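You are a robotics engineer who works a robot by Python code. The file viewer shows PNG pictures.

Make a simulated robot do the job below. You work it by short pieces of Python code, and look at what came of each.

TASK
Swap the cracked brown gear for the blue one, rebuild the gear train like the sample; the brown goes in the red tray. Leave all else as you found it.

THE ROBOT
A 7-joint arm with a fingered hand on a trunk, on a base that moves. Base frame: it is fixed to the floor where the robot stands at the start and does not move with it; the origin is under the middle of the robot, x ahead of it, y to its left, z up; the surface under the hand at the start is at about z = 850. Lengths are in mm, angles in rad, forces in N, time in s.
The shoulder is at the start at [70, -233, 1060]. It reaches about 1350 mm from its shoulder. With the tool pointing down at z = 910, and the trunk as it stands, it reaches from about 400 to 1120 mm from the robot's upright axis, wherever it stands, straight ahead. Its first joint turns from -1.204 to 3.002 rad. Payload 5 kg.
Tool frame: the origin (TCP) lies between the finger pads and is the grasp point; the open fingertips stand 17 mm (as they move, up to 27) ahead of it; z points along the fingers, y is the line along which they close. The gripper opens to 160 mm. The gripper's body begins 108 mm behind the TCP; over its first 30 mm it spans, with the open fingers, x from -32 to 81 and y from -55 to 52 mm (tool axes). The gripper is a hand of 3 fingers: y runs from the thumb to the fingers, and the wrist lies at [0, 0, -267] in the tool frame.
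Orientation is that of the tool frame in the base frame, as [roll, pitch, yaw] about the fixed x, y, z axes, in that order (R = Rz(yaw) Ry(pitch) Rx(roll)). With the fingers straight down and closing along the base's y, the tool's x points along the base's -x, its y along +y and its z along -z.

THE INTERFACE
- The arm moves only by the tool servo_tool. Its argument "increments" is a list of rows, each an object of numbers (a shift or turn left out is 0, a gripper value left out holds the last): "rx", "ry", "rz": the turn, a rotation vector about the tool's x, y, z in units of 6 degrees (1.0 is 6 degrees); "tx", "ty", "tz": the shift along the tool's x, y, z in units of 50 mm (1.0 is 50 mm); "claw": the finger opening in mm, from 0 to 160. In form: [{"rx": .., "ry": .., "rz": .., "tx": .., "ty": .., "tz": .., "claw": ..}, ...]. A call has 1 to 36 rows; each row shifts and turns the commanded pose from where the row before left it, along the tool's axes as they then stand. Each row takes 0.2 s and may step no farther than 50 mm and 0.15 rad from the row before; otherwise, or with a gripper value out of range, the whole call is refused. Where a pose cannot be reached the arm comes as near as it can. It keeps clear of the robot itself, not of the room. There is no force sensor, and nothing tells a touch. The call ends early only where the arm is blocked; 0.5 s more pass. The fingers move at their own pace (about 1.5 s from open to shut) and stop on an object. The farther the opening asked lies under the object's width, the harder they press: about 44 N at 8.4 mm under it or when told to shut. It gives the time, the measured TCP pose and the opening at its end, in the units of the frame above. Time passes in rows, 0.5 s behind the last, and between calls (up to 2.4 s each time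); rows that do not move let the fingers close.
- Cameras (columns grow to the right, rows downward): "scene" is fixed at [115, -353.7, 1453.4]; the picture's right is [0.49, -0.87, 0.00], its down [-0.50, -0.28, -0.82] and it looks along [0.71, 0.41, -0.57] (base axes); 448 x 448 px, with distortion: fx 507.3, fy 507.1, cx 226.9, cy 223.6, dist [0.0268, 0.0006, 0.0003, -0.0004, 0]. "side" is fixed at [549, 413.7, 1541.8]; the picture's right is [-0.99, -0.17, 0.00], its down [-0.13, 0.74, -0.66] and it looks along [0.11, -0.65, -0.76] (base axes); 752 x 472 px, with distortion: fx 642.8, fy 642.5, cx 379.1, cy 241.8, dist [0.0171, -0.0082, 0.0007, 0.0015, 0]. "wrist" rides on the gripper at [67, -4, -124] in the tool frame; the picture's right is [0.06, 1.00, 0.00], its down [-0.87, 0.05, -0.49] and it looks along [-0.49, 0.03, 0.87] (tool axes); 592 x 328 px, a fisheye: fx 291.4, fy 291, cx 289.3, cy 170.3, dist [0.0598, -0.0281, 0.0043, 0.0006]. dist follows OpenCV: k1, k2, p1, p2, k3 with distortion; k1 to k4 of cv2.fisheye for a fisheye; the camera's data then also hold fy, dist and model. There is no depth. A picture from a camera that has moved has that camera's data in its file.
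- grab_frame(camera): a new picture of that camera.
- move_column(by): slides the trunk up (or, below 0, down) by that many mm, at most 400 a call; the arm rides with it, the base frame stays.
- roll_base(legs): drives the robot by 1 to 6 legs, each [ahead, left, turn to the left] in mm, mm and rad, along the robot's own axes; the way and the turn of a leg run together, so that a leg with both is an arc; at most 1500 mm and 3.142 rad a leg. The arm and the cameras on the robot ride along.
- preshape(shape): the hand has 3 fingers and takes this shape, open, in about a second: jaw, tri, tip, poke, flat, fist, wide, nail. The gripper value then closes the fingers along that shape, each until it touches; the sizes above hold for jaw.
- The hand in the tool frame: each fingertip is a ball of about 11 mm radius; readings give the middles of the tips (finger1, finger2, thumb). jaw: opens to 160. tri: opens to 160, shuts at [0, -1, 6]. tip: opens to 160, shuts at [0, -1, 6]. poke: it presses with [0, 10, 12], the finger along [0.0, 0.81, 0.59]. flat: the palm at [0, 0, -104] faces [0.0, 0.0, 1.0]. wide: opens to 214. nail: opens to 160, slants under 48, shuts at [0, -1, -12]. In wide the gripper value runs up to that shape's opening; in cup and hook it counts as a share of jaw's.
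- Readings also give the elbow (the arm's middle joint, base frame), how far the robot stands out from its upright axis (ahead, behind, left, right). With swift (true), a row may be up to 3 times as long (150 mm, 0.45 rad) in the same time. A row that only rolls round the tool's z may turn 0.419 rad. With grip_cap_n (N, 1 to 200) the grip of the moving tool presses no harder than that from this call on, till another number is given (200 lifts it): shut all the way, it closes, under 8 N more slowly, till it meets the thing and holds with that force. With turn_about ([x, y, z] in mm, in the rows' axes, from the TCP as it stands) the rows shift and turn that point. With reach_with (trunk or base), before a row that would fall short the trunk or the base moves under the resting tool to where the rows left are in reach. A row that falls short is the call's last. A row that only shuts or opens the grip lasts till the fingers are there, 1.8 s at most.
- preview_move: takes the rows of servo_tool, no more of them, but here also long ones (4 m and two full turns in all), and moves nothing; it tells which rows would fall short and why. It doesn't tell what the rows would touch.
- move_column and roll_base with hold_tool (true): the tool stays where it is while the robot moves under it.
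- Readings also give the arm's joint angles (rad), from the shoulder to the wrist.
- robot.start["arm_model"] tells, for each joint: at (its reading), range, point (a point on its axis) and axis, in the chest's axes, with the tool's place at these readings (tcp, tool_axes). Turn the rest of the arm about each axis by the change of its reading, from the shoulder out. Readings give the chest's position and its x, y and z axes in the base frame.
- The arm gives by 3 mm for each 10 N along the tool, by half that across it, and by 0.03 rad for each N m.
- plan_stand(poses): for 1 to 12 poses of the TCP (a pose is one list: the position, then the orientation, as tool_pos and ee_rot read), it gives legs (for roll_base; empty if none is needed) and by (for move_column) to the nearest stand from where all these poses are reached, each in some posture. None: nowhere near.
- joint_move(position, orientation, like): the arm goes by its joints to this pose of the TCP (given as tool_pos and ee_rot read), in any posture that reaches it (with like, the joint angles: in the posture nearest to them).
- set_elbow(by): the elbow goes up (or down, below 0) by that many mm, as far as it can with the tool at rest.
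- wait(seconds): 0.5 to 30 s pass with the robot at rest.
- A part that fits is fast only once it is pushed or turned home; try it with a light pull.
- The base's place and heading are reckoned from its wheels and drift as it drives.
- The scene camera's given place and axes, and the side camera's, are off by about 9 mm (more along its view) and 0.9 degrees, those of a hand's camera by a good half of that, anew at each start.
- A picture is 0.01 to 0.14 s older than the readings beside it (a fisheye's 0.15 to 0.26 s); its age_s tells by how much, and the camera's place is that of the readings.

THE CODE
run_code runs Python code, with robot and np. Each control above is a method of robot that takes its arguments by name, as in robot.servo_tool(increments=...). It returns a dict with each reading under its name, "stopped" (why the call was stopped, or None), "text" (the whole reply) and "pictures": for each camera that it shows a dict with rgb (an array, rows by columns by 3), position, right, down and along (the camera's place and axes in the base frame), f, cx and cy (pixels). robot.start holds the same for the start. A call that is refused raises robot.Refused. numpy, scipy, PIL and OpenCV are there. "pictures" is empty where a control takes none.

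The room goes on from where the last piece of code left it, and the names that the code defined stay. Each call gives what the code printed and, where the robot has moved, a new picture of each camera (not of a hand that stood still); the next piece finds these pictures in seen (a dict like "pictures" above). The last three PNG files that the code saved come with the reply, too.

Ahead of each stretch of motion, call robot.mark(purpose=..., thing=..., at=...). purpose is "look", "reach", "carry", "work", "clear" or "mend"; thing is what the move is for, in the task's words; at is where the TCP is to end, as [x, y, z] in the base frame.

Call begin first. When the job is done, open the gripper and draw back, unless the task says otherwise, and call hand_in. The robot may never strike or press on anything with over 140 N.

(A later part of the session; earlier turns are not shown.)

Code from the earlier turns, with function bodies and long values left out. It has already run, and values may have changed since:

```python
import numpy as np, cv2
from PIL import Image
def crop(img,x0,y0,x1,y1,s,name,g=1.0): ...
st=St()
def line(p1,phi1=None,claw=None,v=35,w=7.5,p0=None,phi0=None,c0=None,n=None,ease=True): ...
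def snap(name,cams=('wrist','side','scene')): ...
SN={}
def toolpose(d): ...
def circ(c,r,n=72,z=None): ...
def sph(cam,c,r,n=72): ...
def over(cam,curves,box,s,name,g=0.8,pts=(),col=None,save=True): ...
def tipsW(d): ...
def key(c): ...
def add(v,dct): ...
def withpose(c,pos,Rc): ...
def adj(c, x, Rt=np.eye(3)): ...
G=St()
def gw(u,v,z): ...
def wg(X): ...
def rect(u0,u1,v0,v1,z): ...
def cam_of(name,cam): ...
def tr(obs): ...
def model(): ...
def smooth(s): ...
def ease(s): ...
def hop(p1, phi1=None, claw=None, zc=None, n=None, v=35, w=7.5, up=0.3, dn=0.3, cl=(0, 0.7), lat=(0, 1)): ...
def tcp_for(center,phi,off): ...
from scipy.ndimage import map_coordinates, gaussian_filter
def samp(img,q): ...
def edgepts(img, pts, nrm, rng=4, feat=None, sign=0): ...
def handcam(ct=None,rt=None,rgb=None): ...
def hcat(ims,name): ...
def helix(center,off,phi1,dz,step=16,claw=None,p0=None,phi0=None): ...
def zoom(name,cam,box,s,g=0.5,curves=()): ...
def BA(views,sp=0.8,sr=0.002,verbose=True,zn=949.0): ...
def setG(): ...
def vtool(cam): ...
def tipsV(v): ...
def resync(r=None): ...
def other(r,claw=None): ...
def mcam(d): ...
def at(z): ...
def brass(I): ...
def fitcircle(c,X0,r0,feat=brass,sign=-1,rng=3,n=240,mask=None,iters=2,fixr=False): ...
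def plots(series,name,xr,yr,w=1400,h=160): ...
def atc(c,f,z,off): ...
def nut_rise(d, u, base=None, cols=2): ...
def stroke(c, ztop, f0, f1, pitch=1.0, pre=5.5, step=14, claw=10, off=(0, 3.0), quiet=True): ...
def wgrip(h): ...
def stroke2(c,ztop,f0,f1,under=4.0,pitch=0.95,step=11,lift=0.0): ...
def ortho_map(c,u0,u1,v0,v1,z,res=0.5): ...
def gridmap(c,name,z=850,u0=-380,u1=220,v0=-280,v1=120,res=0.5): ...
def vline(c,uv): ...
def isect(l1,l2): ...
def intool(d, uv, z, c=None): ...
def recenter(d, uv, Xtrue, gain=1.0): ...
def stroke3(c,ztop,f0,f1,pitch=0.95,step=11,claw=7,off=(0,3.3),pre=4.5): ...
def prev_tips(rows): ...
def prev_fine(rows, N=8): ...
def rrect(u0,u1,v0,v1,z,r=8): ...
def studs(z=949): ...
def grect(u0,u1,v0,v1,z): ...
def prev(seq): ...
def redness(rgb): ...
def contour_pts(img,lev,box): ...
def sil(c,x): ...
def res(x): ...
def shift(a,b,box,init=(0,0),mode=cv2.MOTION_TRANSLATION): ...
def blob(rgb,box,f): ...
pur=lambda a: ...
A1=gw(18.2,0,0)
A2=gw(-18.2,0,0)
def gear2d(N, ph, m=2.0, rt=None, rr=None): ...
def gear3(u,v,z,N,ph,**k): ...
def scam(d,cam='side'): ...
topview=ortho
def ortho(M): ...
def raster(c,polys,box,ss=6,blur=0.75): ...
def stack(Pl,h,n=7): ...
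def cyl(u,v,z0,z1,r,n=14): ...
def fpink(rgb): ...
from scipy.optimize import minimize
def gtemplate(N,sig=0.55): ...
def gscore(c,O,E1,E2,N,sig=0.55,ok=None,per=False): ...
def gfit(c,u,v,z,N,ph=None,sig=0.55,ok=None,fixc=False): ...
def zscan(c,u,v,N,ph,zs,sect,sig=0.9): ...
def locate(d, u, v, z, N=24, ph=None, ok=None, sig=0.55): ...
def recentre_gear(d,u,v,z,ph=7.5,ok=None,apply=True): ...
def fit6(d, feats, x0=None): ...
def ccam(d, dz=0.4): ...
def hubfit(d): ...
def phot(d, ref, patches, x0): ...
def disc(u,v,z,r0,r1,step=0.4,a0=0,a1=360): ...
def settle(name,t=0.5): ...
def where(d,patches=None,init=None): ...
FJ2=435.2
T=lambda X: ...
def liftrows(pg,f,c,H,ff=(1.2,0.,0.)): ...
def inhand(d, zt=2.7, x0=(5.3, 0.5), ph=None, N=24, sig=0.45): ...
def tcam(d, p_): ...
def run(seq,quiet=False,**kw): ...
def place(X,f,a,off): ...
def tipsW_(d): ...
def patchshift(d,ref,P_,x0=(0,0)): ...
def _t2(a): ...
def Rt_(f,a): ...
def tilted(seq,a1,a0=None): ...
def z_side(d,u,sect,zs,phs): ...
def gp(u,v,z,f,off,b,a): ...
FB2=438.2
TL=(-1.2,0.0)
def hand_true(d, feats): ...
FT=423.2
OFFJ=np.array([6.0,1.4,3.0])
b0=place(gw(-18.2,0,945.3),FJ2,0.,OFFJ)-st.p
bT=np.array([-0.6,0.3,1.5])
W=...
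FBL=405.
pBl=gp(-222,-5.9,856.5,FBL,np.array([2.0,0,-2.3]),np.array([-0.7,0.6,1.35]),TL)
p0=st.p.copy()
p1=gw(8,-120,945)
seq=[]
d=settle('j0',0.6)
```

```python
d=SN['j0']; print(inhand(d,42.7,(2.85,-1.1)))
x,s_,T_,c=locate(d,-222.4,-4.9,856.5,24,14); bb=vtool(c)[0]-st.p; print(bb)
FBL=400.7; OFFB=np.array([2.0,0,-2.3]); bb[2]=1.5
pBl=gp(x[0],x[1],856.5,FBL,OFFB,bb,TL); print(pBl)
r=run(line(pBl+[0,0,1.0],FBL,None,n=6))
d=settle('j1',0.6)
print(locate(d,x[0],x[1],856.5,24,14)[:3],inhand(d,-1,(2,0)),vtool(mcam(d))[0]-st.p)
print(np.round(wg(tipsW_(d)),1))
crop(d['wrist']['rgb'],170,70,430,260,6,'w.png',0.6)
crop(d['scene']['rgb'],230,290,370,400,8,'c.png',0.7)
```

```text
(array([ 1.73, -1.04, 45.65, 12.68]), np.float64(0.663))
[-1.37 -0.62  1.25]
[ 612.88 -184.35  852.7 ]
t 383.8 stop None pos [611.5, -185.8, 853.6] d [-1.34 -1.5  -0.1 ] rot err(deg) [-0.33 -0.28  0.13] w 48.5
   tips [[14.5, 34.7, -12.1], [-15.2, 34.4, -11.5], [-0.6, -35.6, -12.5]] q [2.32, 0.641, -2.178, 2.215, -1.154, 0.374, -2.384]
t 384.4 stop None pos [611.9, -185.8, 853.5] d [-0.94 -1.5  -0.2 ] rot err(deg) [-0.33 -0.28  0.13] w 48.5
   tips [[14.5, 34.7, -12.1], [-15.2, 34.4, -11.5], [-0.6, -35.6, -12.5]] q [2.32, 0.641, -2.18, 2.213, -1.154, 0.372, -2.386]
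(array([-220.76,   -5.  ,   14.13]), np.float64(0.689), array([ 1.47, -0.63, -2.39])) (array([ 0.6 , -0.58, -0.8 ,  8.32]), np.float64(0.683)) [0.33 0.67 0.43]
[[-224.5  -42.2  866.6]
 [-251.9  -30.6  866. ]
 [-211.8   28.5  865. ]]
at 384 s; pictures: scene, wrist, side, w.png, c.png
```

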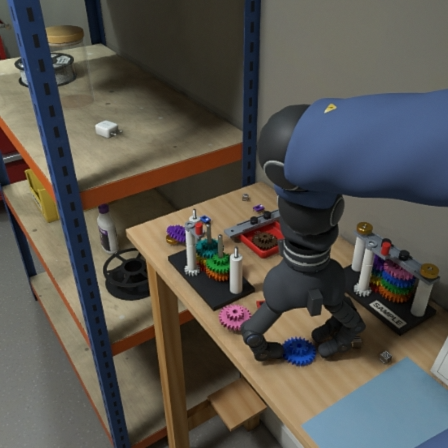

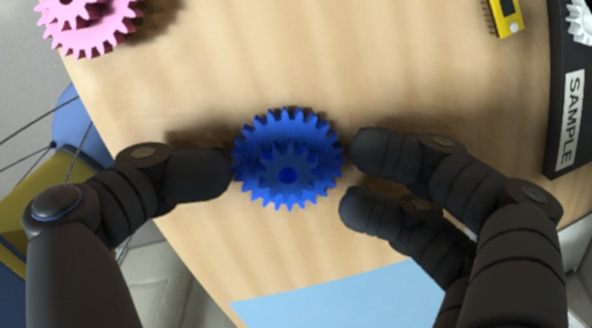

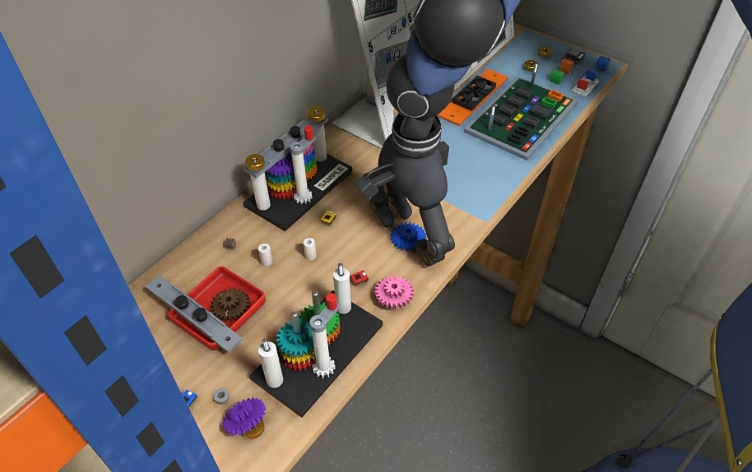

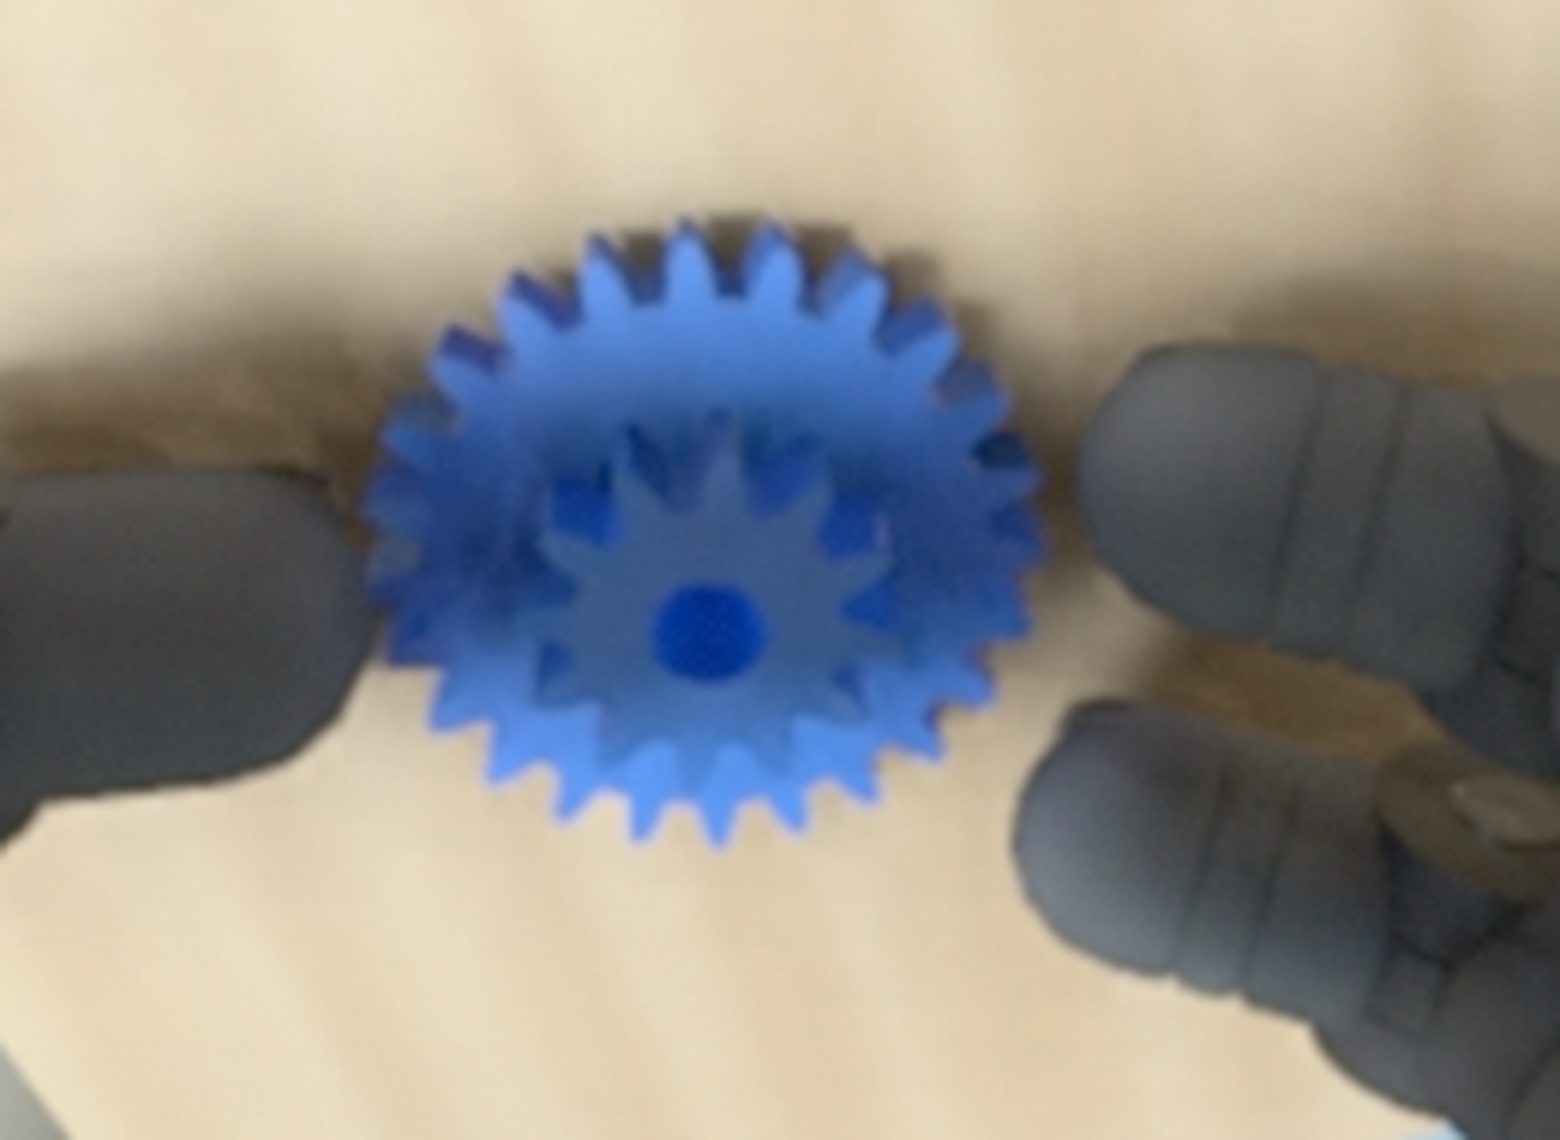

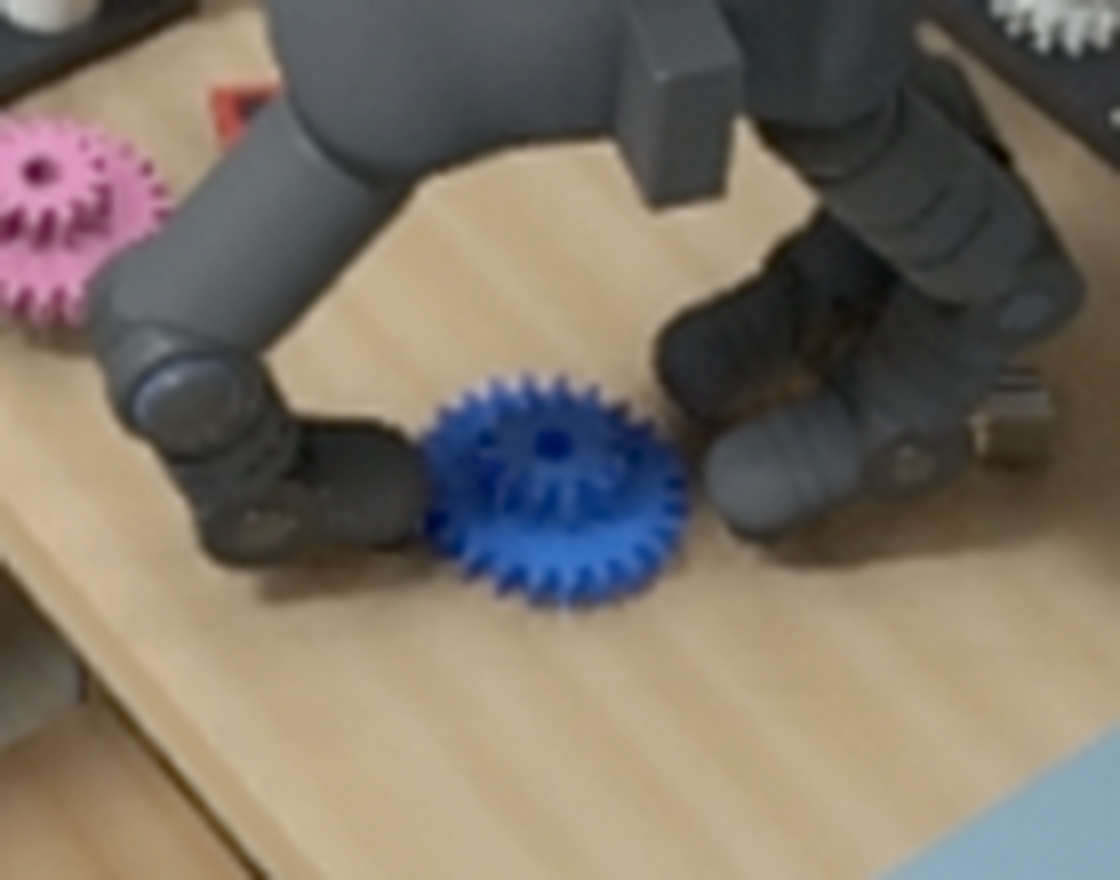

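```python
pg=st.p.copy()
r=run([(pg,FBL,25)],grip_cap_n=7)
d=settle('j2',0.6)
print(locate(d,-220.8,-5,856.5,24,14)[:3],inhand(d,-1,(0.6,-0.6),8.3))
robot.mark(purpose='carry',thing='blue gear (onto the axle where the brown one was)',at=list(map(float,gw(-20,0,903))))
r=run([(pg+[0,0,z],FBL,25) for z in (1.5,4,8,13)])
d=settle('j3',0.7)
print(inhand(d,-1,(0.6,-0.6),8.3))
print(np.round(wg(tipsW_(d)),1))
hcat([zoom(n,'wrist',(200,80,400,240),5,0.6) for n in ('j2','j3')],'w.png')
hcat([zoom(n,'scene',(240,305,360,385),7,0.7) for n in ('j2','j3')],'c.png')
```

```text
t 385.6 stop None pos [611.9, -185.8, 853.6] d [-0.94 -1.5  -0.1 ] rot err(deg) [-0.33 -0.28  0.13] w 39.9
   tips [[15.1, 31.7, -10.6], [-15.1, 29.9, -12.5], [-0.9, -32.6, -13.1]] q [2.32, 0.641, -2.18, 2.213, -1.154, 0.372, -2.386]
t 386.2 stop None pos [611.9, -185.8, 853.6] d [-0.94 -1.5  -0.1 ] rot err(deg) [-0.33 -0.28  0.13] w 39.9
   tips [[15.1, 31.7, -10.6], [-15.1, 29.9, -12.5], [-0.9, -32.6, -13.1]] q [2.32, 0.641, -2.18, 2.213, -1.154, 0.372, -2.386]
(array([-221.82,   -7.67,   16.51]), np.float64(0.617), array([ 1.58,  2.26, -2.21])) (array([-0.21, -0.77,  0.15, 13.87]), np.float64(0.414))
t 387.5 stop None pos [611.1, -185.1, 865.9] d [-1.74 -0.8  -0.8 ] rot err(deg) [-0.33 -0.28  0.13] w 39.9
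   tips [[15.1, 31.7, -10.6], [-14.1, 30.6, -12.0], [-0.9, -32.6, -13.1]] q [2.335, 0.644, -2.169, 2.21, -1.164, 0.394, -2.389]
t 388.2 stop None pos [610.7, -185.5, 865.8] d [-2.14 -1.2  -0.9 ] rot err(deg) [-0.33 -0.28  0.13] w 39.9
   tips [[15.1, 31.7, -10.6], [-14.1, 30.6, -12.0], [-0.9, -32.6, -13.1]] q [2.335, 0.644, -2.169, 2.211, -1.164, 0.394, -2.389]
(array([ 0.31, -0.82, -0.54, 13.89]), np.float64(0.451))
[[-223.1  -38.5  877.3]
 [-249.7  -26.3  878.7]
 [-213.5   27.1  878. ]]
at 388 s; pictures: scene, wrist, side, w.png, c.png
```

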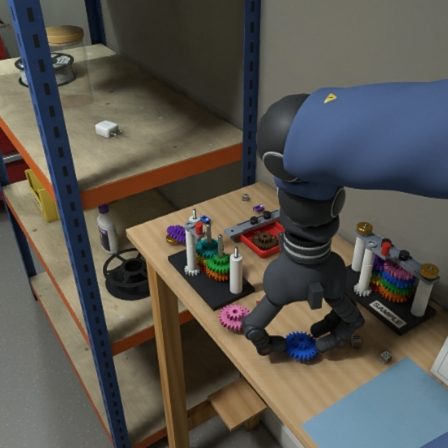

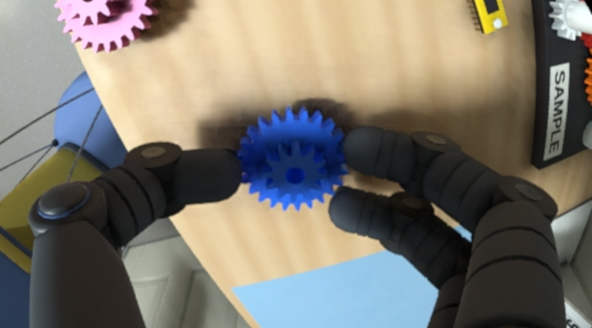

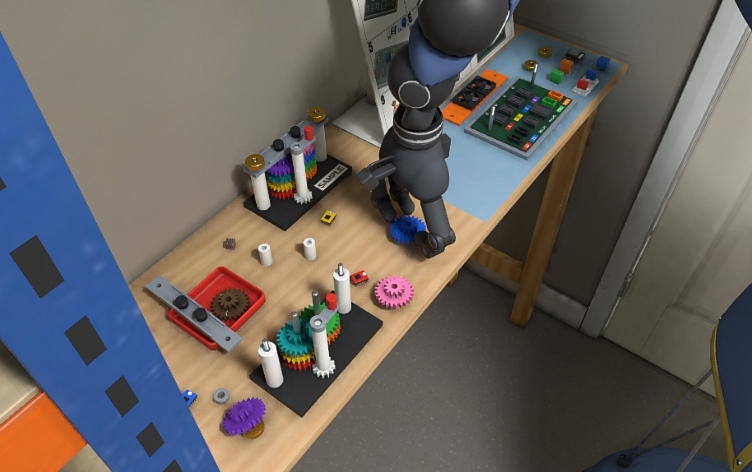

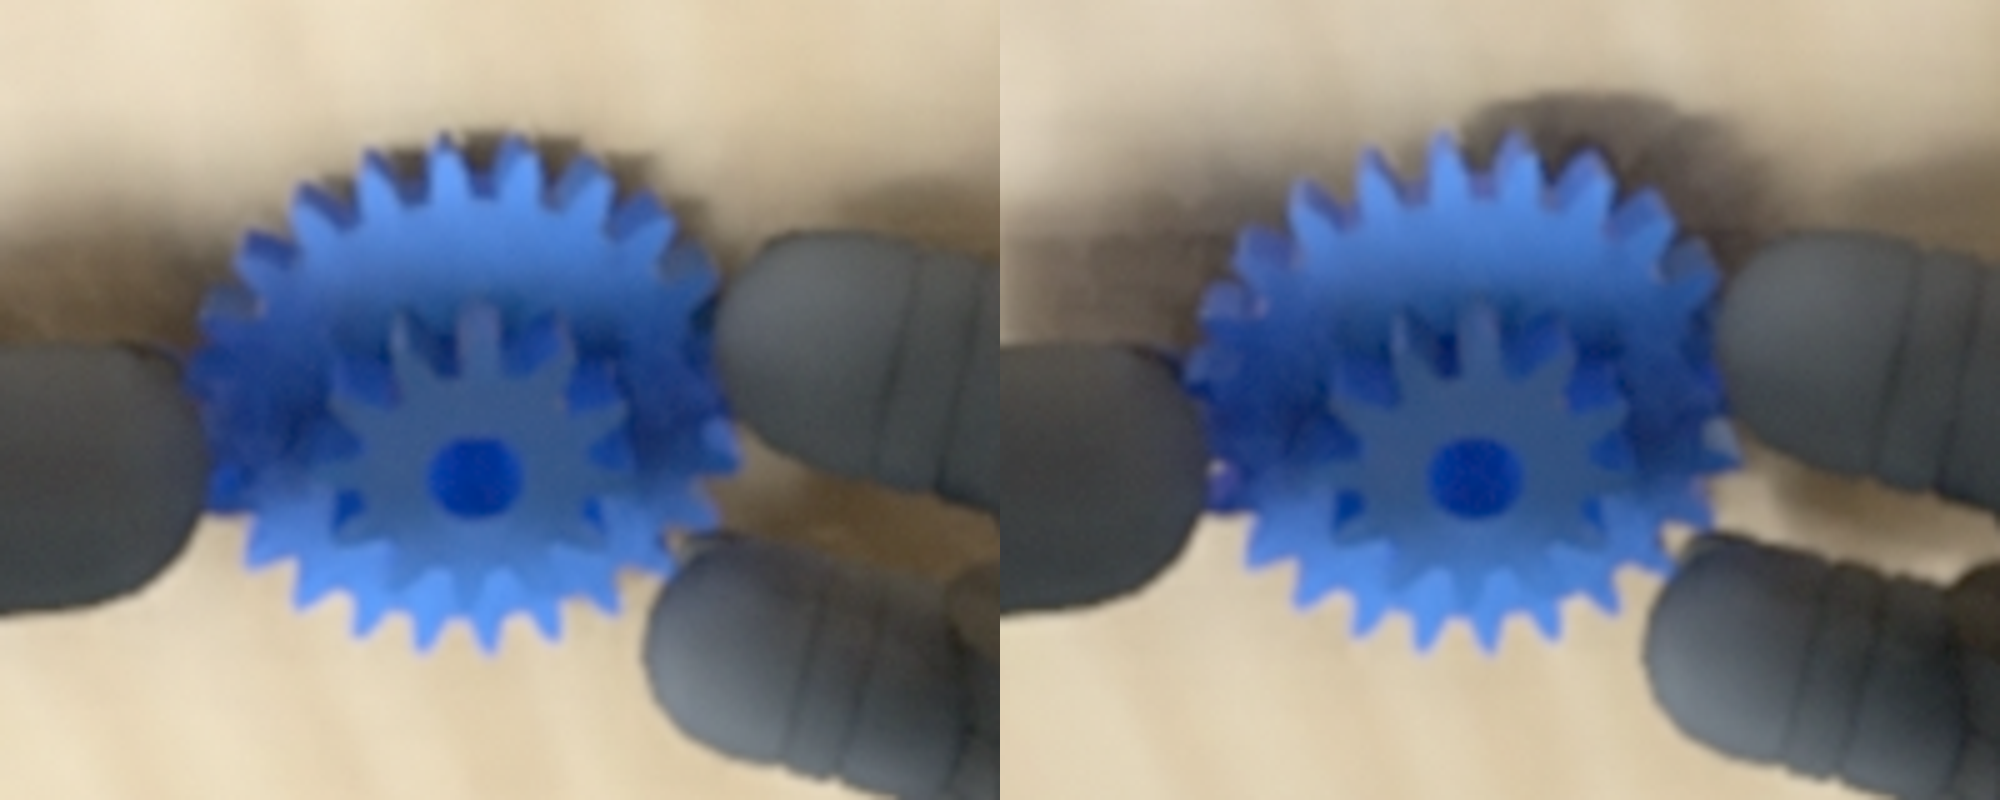

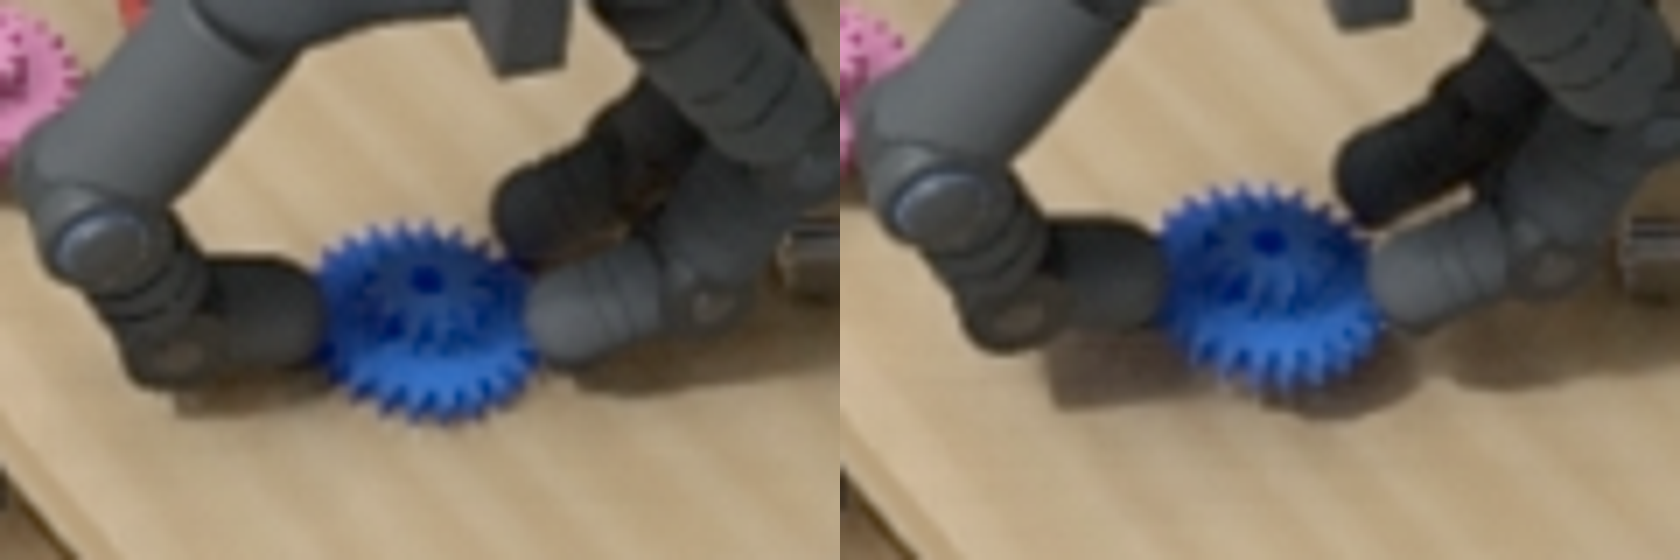

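```python
r=run([(st.p,FBL,25)],grip_cap_n=10)
d=settle('j4',1.5)
for n in ('j2','j3','j4'): print(n,inhand(SN[n],-0.6,(0.7,2.3),6.0))
print(np.round(wg(tipsW_(d)),1))
hcat([zoom(n,'wrist',(200,80,400,240),5,0.6) for n in ('j3','j4')],'w.png')
hcat([zoom(n,'scene',(240,305,360,385),7,0.7) for n in ('j3','j4')],'c.png')
```

```text
t 388.7 stop None pos [610.7, -185.5, 865.8] d [-2.14 -1.2  -0.9 ] rot err(deg) [-0.33 -0.28  0.13] w 39.1
   tips [[15.1, 31.7, -10.6], [-15.6, 29.3, -12.0], [-0.9, -32.6, -13.1]] q [2.335, 0.644, -2.169, 2.211, -1.164, 0.394, -2.389]
t 390.2 stop None pos [610.7, -185.5, 865.8] d [-2.14 -1.2  -0.9 ] rot err(deg) [-0.33 -0.28  0.13] w 39.3
   tips [[15.1, 31.7, -10.6], [-15.6, 29.3, -12.0], [-0.9, -32.6, -13.1]] q [2.335, 0.644, -2.169, 2.211, -1.164, 0.394, -2.389]
j2 (array([ 0.46,  2.37, -0.15,  5.99]), np.float64(0.609))
j3 (array([ 1.04,  2.26, -0.88,  6.03]), np.float64(0.586))
j4 (array([ 0.9 ,  2.09, -0.06,  6.09]), np.float64(0.57))
[[-223.1  -38.5  877.3]
 [-250.6  -24.6  878.6]
 [-213.5   27.1  878. ]]
at 390 s; pictures: scene, wrist, side, w.png, c.png
```

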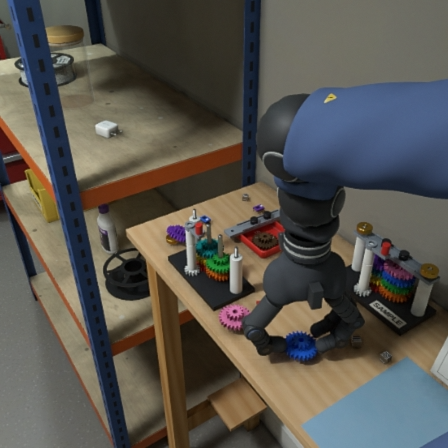

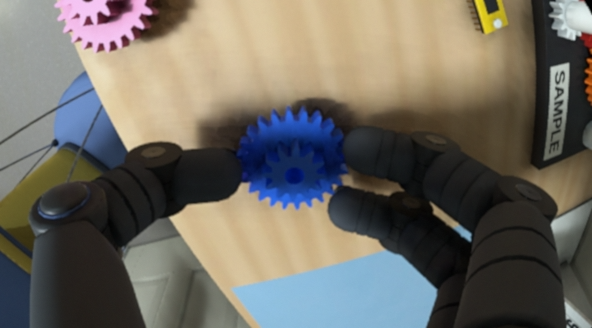

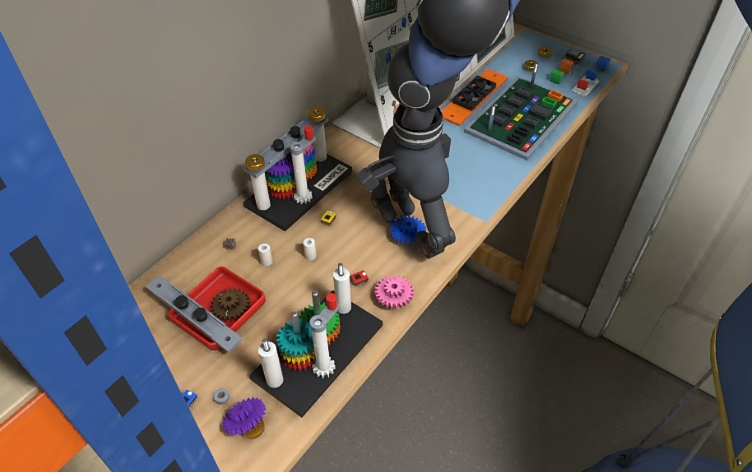

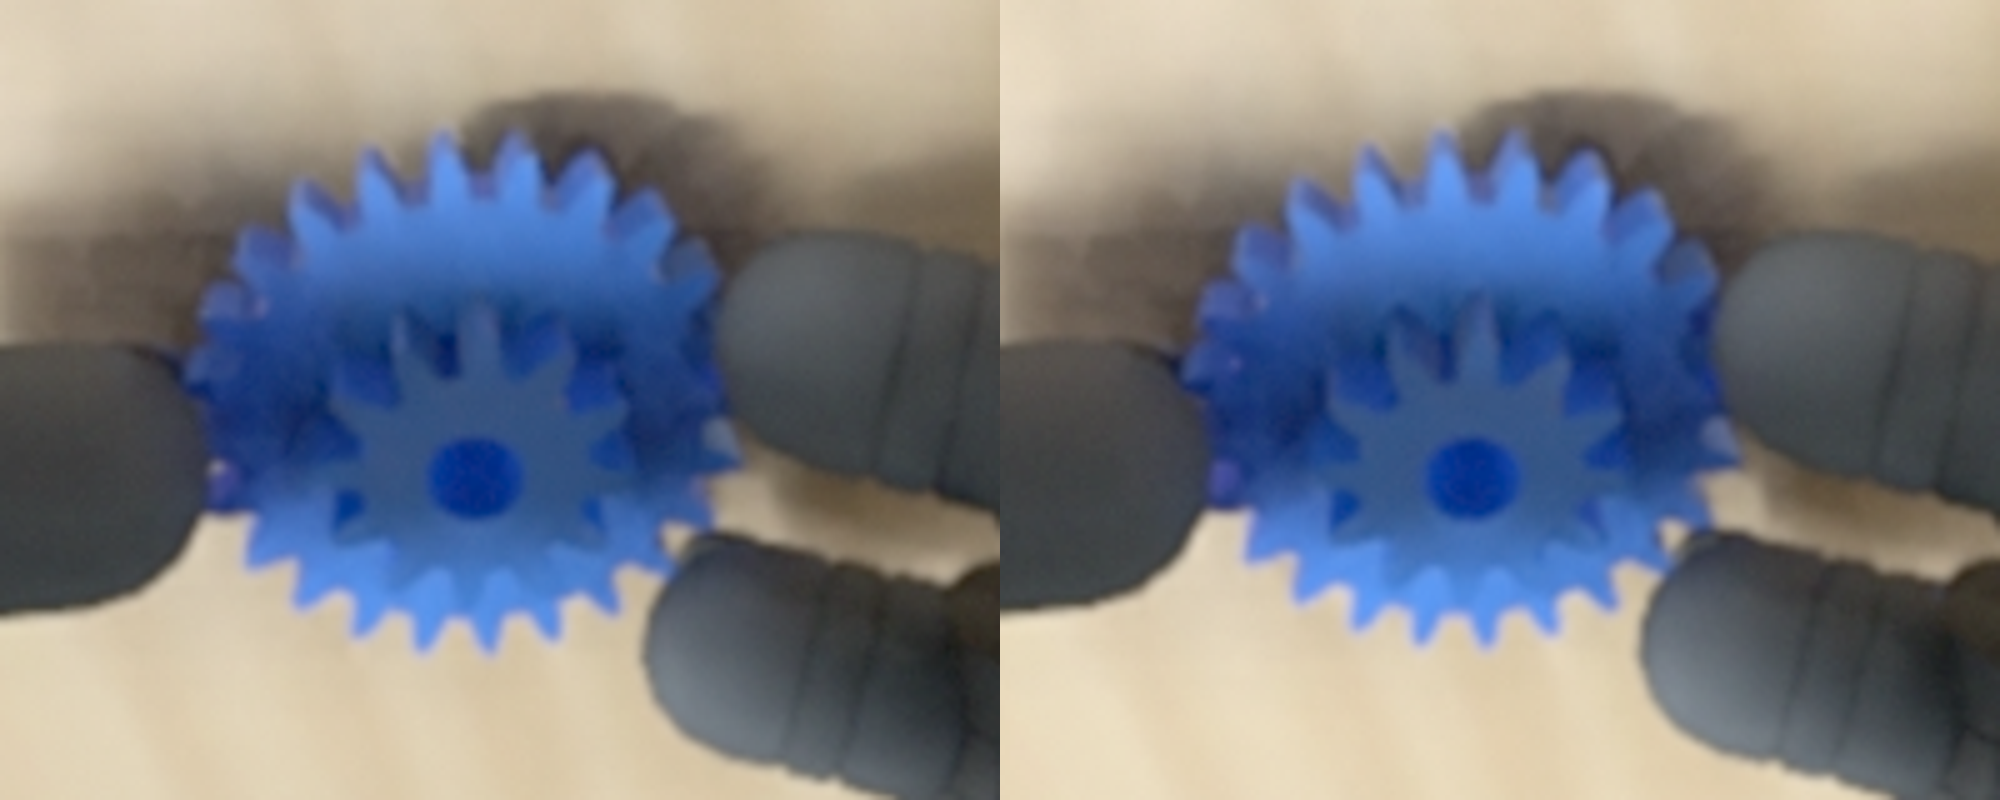

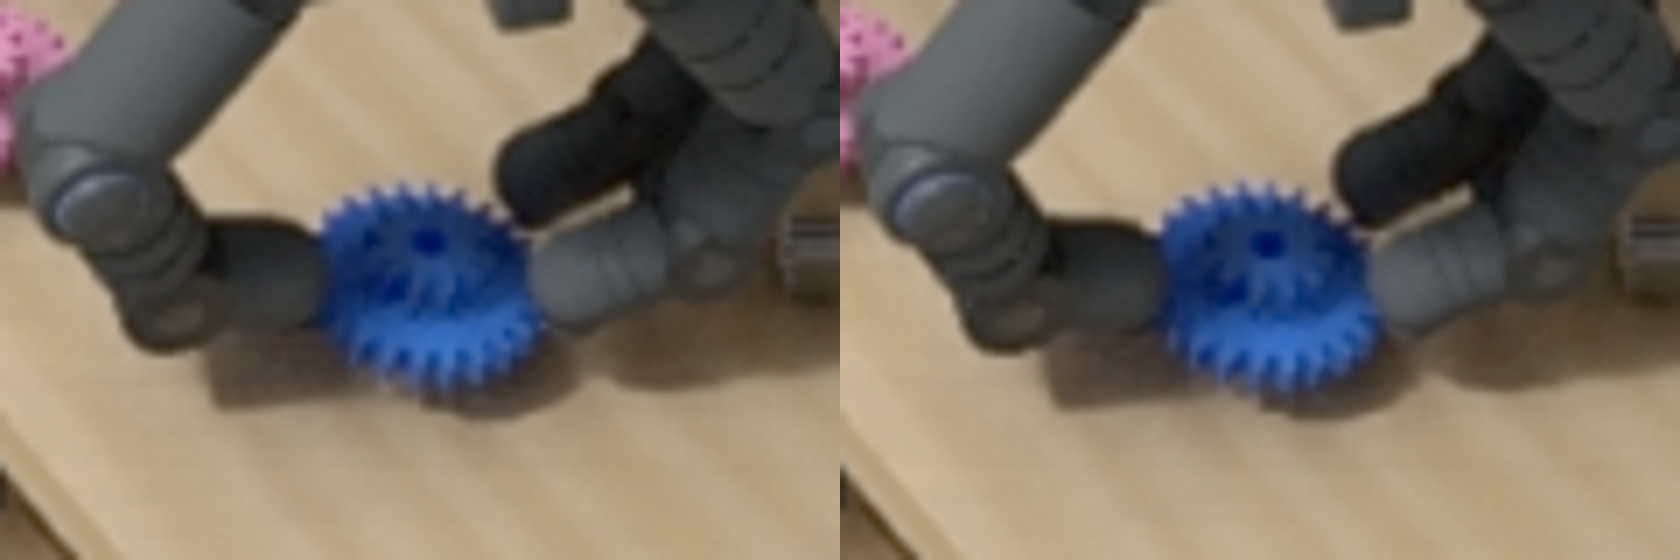

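```python
def flow(a,b,box,key):
    # sub-pixel shift of a patch between two wrist pictures, on a colour key
    A=gaussian_filter(key(SN[a]['wrist']['rgb'].astype(float)),0.7); B=gaussian_filter(key(SN[b]['wrist']['rgb'].astype(float)),0.7)
    yy,xx=np.mgrid[box[1]:box[3],box[0]:box[2]]; t=A[yy,xx]; t=(t-t.mean())/t.std()
    def cost(s):
        v=map_coordinates(B,[yy+s[1],xx+s[0]],order=3); v=(v-v.mean())/v.std(); return ((v-t)**2).mean()
    o_=minimize(cost,[0,0],method='Nelder-Mead',options=dict(initial_simplex=[[0,0],[.5,0],[0,.5]],xatol=.005)); return np.round(o_.x,2)
kb=lambda a:np.clip((a[...,2]-a[...,0])/(a.sum(2)+30),-0.02,0.2)
d=settle('j5',1.5)
for a,b in (('j2','j3'),('j3','j4'),('j4','j5')):
    print(a,b,'top',flow(a,b,(265,100,325,125),kb),'bottom',flow(a,b,(258,195,320,215),kb),'bore',flow(a,b,(282,165,308,187),lambda a:a[...,1]))
```

```text
t 391.7 stop None pos [610.7, -185.5, 865.8] d [-2.14 -1.2  -0.9 ] rot err(deg) [-0.33 -0.28  0.13] w 39.3
   tips [[15.1, 31.7, -10.6], [-15.6, 29.3, -12.0], [-0.9, -32.6, -13.1]] q [2.335, 0.644, -2.169, 2.211, -1.164, 0.394, -2.389]
j2 j3 top [ 0.11 -0.58] bottom [-0.01 -0.15] bore [-0.08  0.07]
j3 j4 top [-0.36  0.05] bottom [-0.38 -1.12] bore [-0.73 -0.11]
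j4 j5 top [ 0.03 -0.01] bottom [ 0. -0.] bore [-0.04  0.03]
at 392 s; pictures: scene, wrist, side
```

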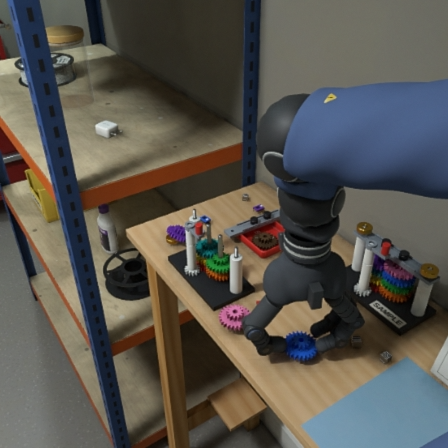

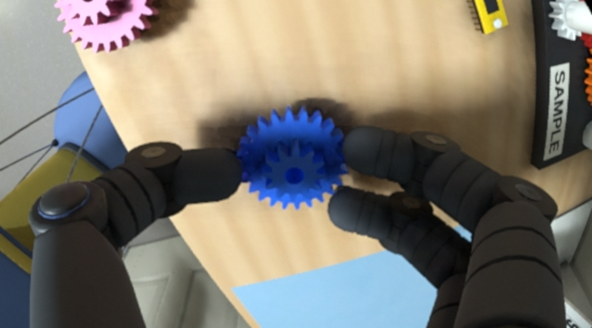

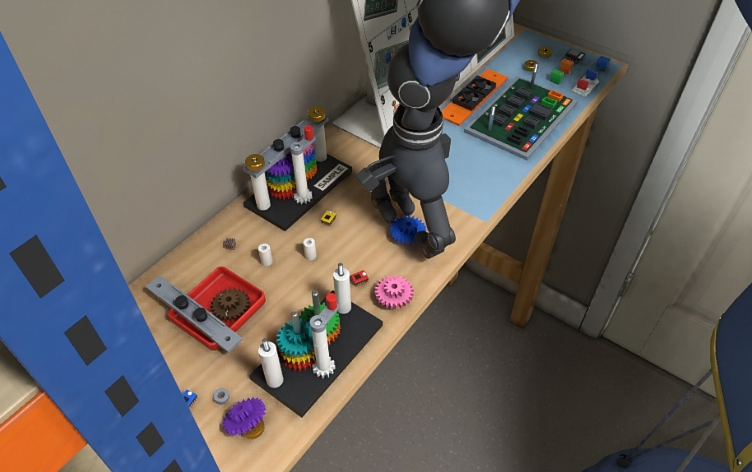

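```python
def level_tilt(n):
    # hand tilt that makes the tool-frame direction n point straight up
    n=np.array(n,float)/np.linalg.norm(n)
    o_=minimize(lambda a:np.sum((Rt_(400,a)@n)[:2]**2)*1e4,[0,0],method='Nelder-Mead',options=dict(xatol=1e-3,fatol=1e-8,initial_simplex=[[0,0],[1,0],[0,1]])); return np.round(o_.x,2)
n0=vtool(mcam(SN['j2']))[1].T@np.array([0,0,1.]); print(n0,level_tilt(n0))
Rv=vtool(mcam(SN['h2']))[1]; print('at axle, tilt of the vertical in the tool frame',Rv.T@np.array([0,0,1.]),Rt_(FB2,TL).T@np.array([0,0,1.]),Rt_(FBL,TL).T@np.array([0,0,1.]))
nB=Rt_(FBL,TL).T@np.array([0,0,1.])+np.array([-0.017,-0.012,0]); TB=tuple(level_tilt(nB)); print(TB)
OFFB=np.array([1.6,2.1,-1.7]); F2=438.0
b0=place(gw(-221.8,-7.7,868.2),FBL,TL,OFFB)-st.p; b1=np.array([-1.5,0.0,0.6]); print(b0)
W=[(-221.5,-7.7,874,0),(-219,-7.7,886,.03),(-212,-7.7,903,.1),(-199,-7.5,922,.22),(-180,-7,940,.38),(-156,-6.5,954,.55),(-129,-6,963,.72),(-101,-5.5,967,.86),(-74,-5,967,.96),(-51,-4,967,1),(-34,-3,966,1),(-23,-1.5,964,1),(-18.6,-0.5,960.5,1),(-18.2,-0.3,957,1),(-18.2,-0.3,955,1)]
seq=[]
for u,v,z,k in W:
    f=FBL+(F2-FBL)*k; a=np.array(TL)+(np.array(TB)-np.array(TL))*k; seq.append((gp(u,v,z,f,OFFB,b0+(b1-b0)*k,a),f,25,a))
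r=run(seq)
d=settle('j6',0.7)
print('top',flow('j5','j6',(265,100,325,125),kb),'bottom',flow('j5','j6',(258,195,320,215),kb),'bore',flow('j5','j6',(282,165,308,187),lambda a:a[...,1]))
crop(d['wrist']['rgb'],150,10,450,260,5,'w.png',0.6)
crop(d['side']['rgb'],250,240,400,380,7,'s.png',0.7)
```

```text
[ 0.    0.03 -1.  ] [-1.53  0.01]
at axle, tilt of the vertical in the tool frame [-0.    0.03 -1.  ] [ 0.    0.02 -1.  ] [ 0.    0.02 -1.  ]
(np.float64(-0.51), np.float64(-0.97))
[ 0.37  0.53 -0.24]
t 395.0 stop None pos [697.4, -2.4, 953.4] d [-2.64 -2.    0.7 ] rot err(deg) [ 0.05 -0.34 -0.14] w 39.3
   tips [[15.1, 31.7, -10.6], [-15.6, 29.3, -12.0], [-0.9, -32.6, -13.1]] q [2.361, 0.283, -2.11, 1.859, -1.105, 0.628, -2.986]
t 395.7 stop None pos [697.3, -2.4, 953.3] d [-2.74 -2.    0.6 ] rot err(deg) [ 0.05 -0.34 -0.14] w 39.3
   tips [[15.1, 31.7, -10.6], [-15.6, 29.3, -12.0], [-0.9, -32.6, -13.1]] q [2.361, 0.283, -2.11, 1.859, -1.105, 0.628, -2.986]
top [-0.47 -0.1 ] bottom [-0.06 -1.7 ] bore [-0.94  0.92]
at 396 s; pictures: scene, wrist, side, w.png, s.png
```

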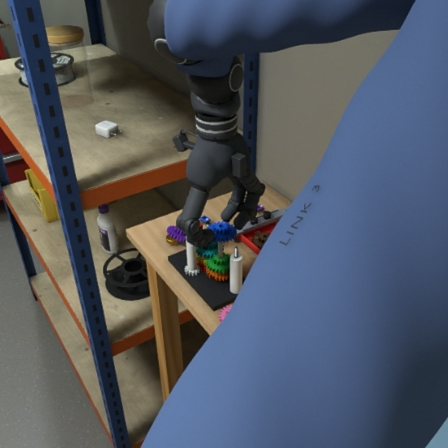

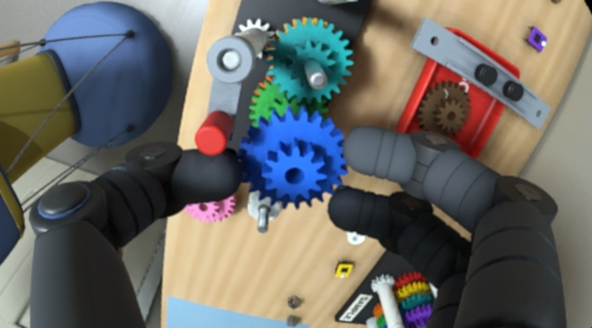

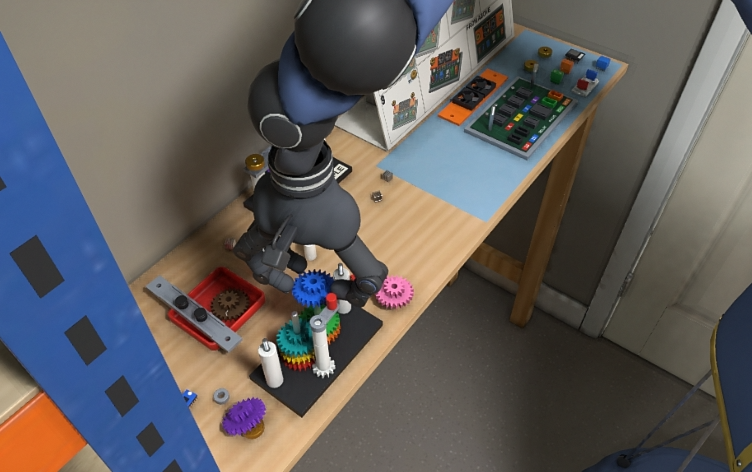

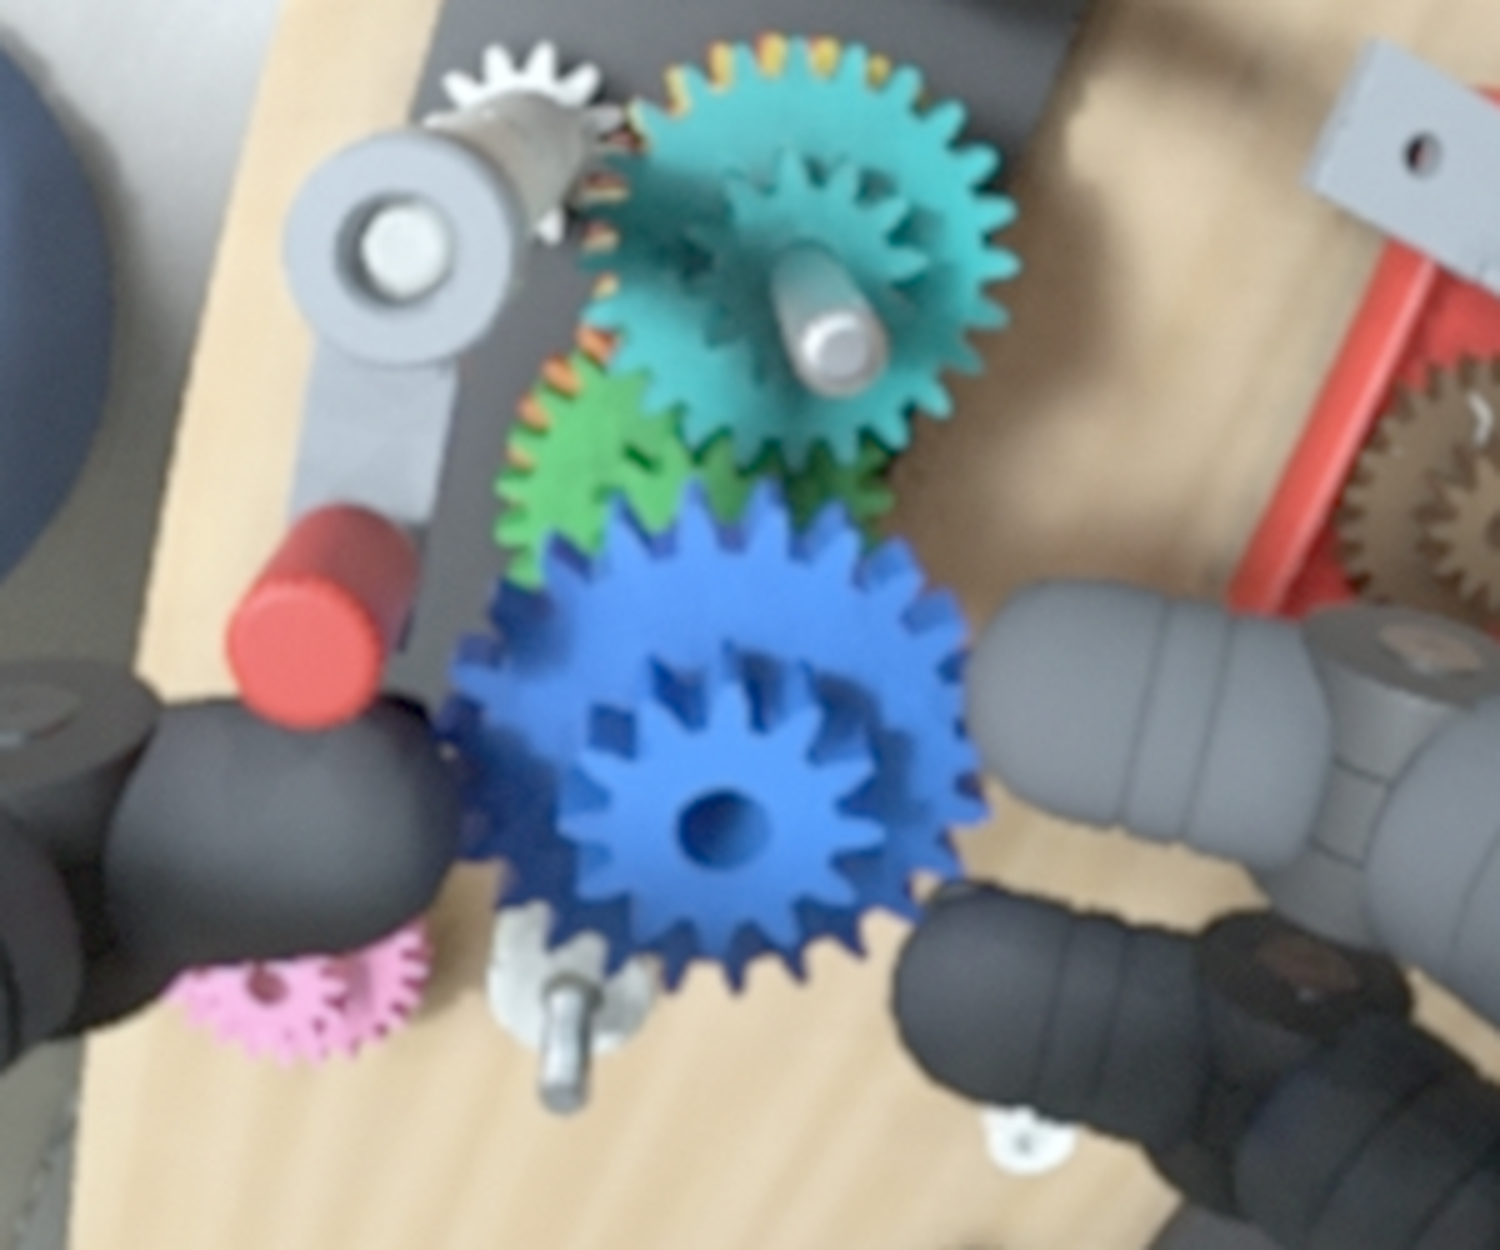

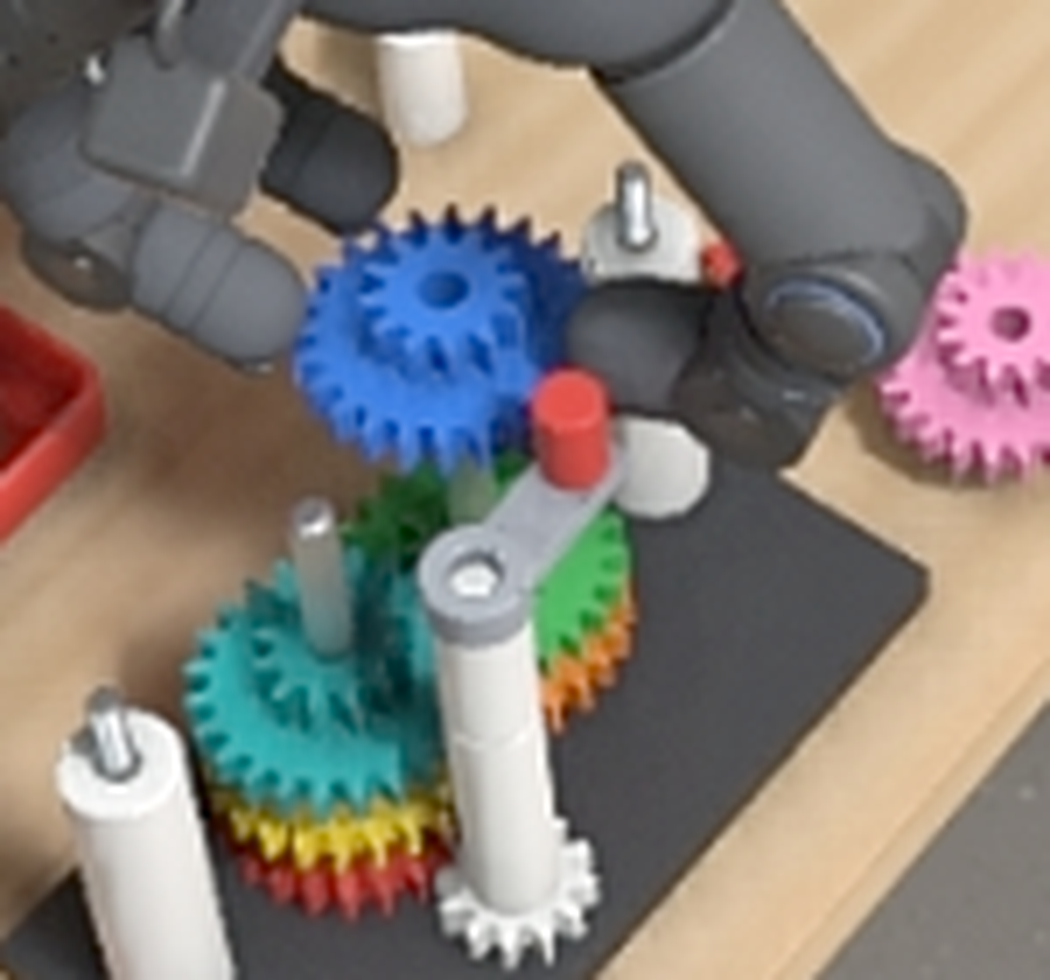

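```python
print(A1,A2,wg(np.r_[A1[:2],943]),wg(np.r_[A2[:2],943]))
d=SN['j6']
for n in ('h1','h2','h4','h7','h8','j6'):
    dd=SN[n]; pv=hand_true(dd,[(18.2,0,897.9,5)]); c=tcam(dd,pv)
    print(n,pv-dd['cmd'][0])
ims=[]
for n in ('h1','h2','h7','h8','j6'):
    dd=SN[n]; pv=hand_true(dd,[(18.2,0,897.9,5)]); c=tcam(dd,pv)
    col=Image.new('RGB',(300,900))
    for i,(u,z,r_) in enumerate(((18.2,943,2.7),(-18.2,943,2.7),(-65.82,949,2.2))):
        col.paste(topview(c,u,0,7.5,z,0.05,1.0,curves=[circ(gw(u,0,z),r_)]),(0,300*i))
    ims.append(col)
hcat(ims,'t.png')
```

```text
[717.07  33.41   0.  ] [700.67   0.92   0.  ] [ 18.2   0.  943. ] [-18.2  -0.  943. ]
h1 [-1.81  0.19  0.58]
h2 [-1.36 -0.32  1.17]
h4 [-1.55 -0.69 -0.93]
h7 [-1.06 -0.7   1.89]
h8 [-0.04 -0.58  1.27]
j6 [-1.03 -0.86  1.94]
at 396 s; pictures: t.png
```

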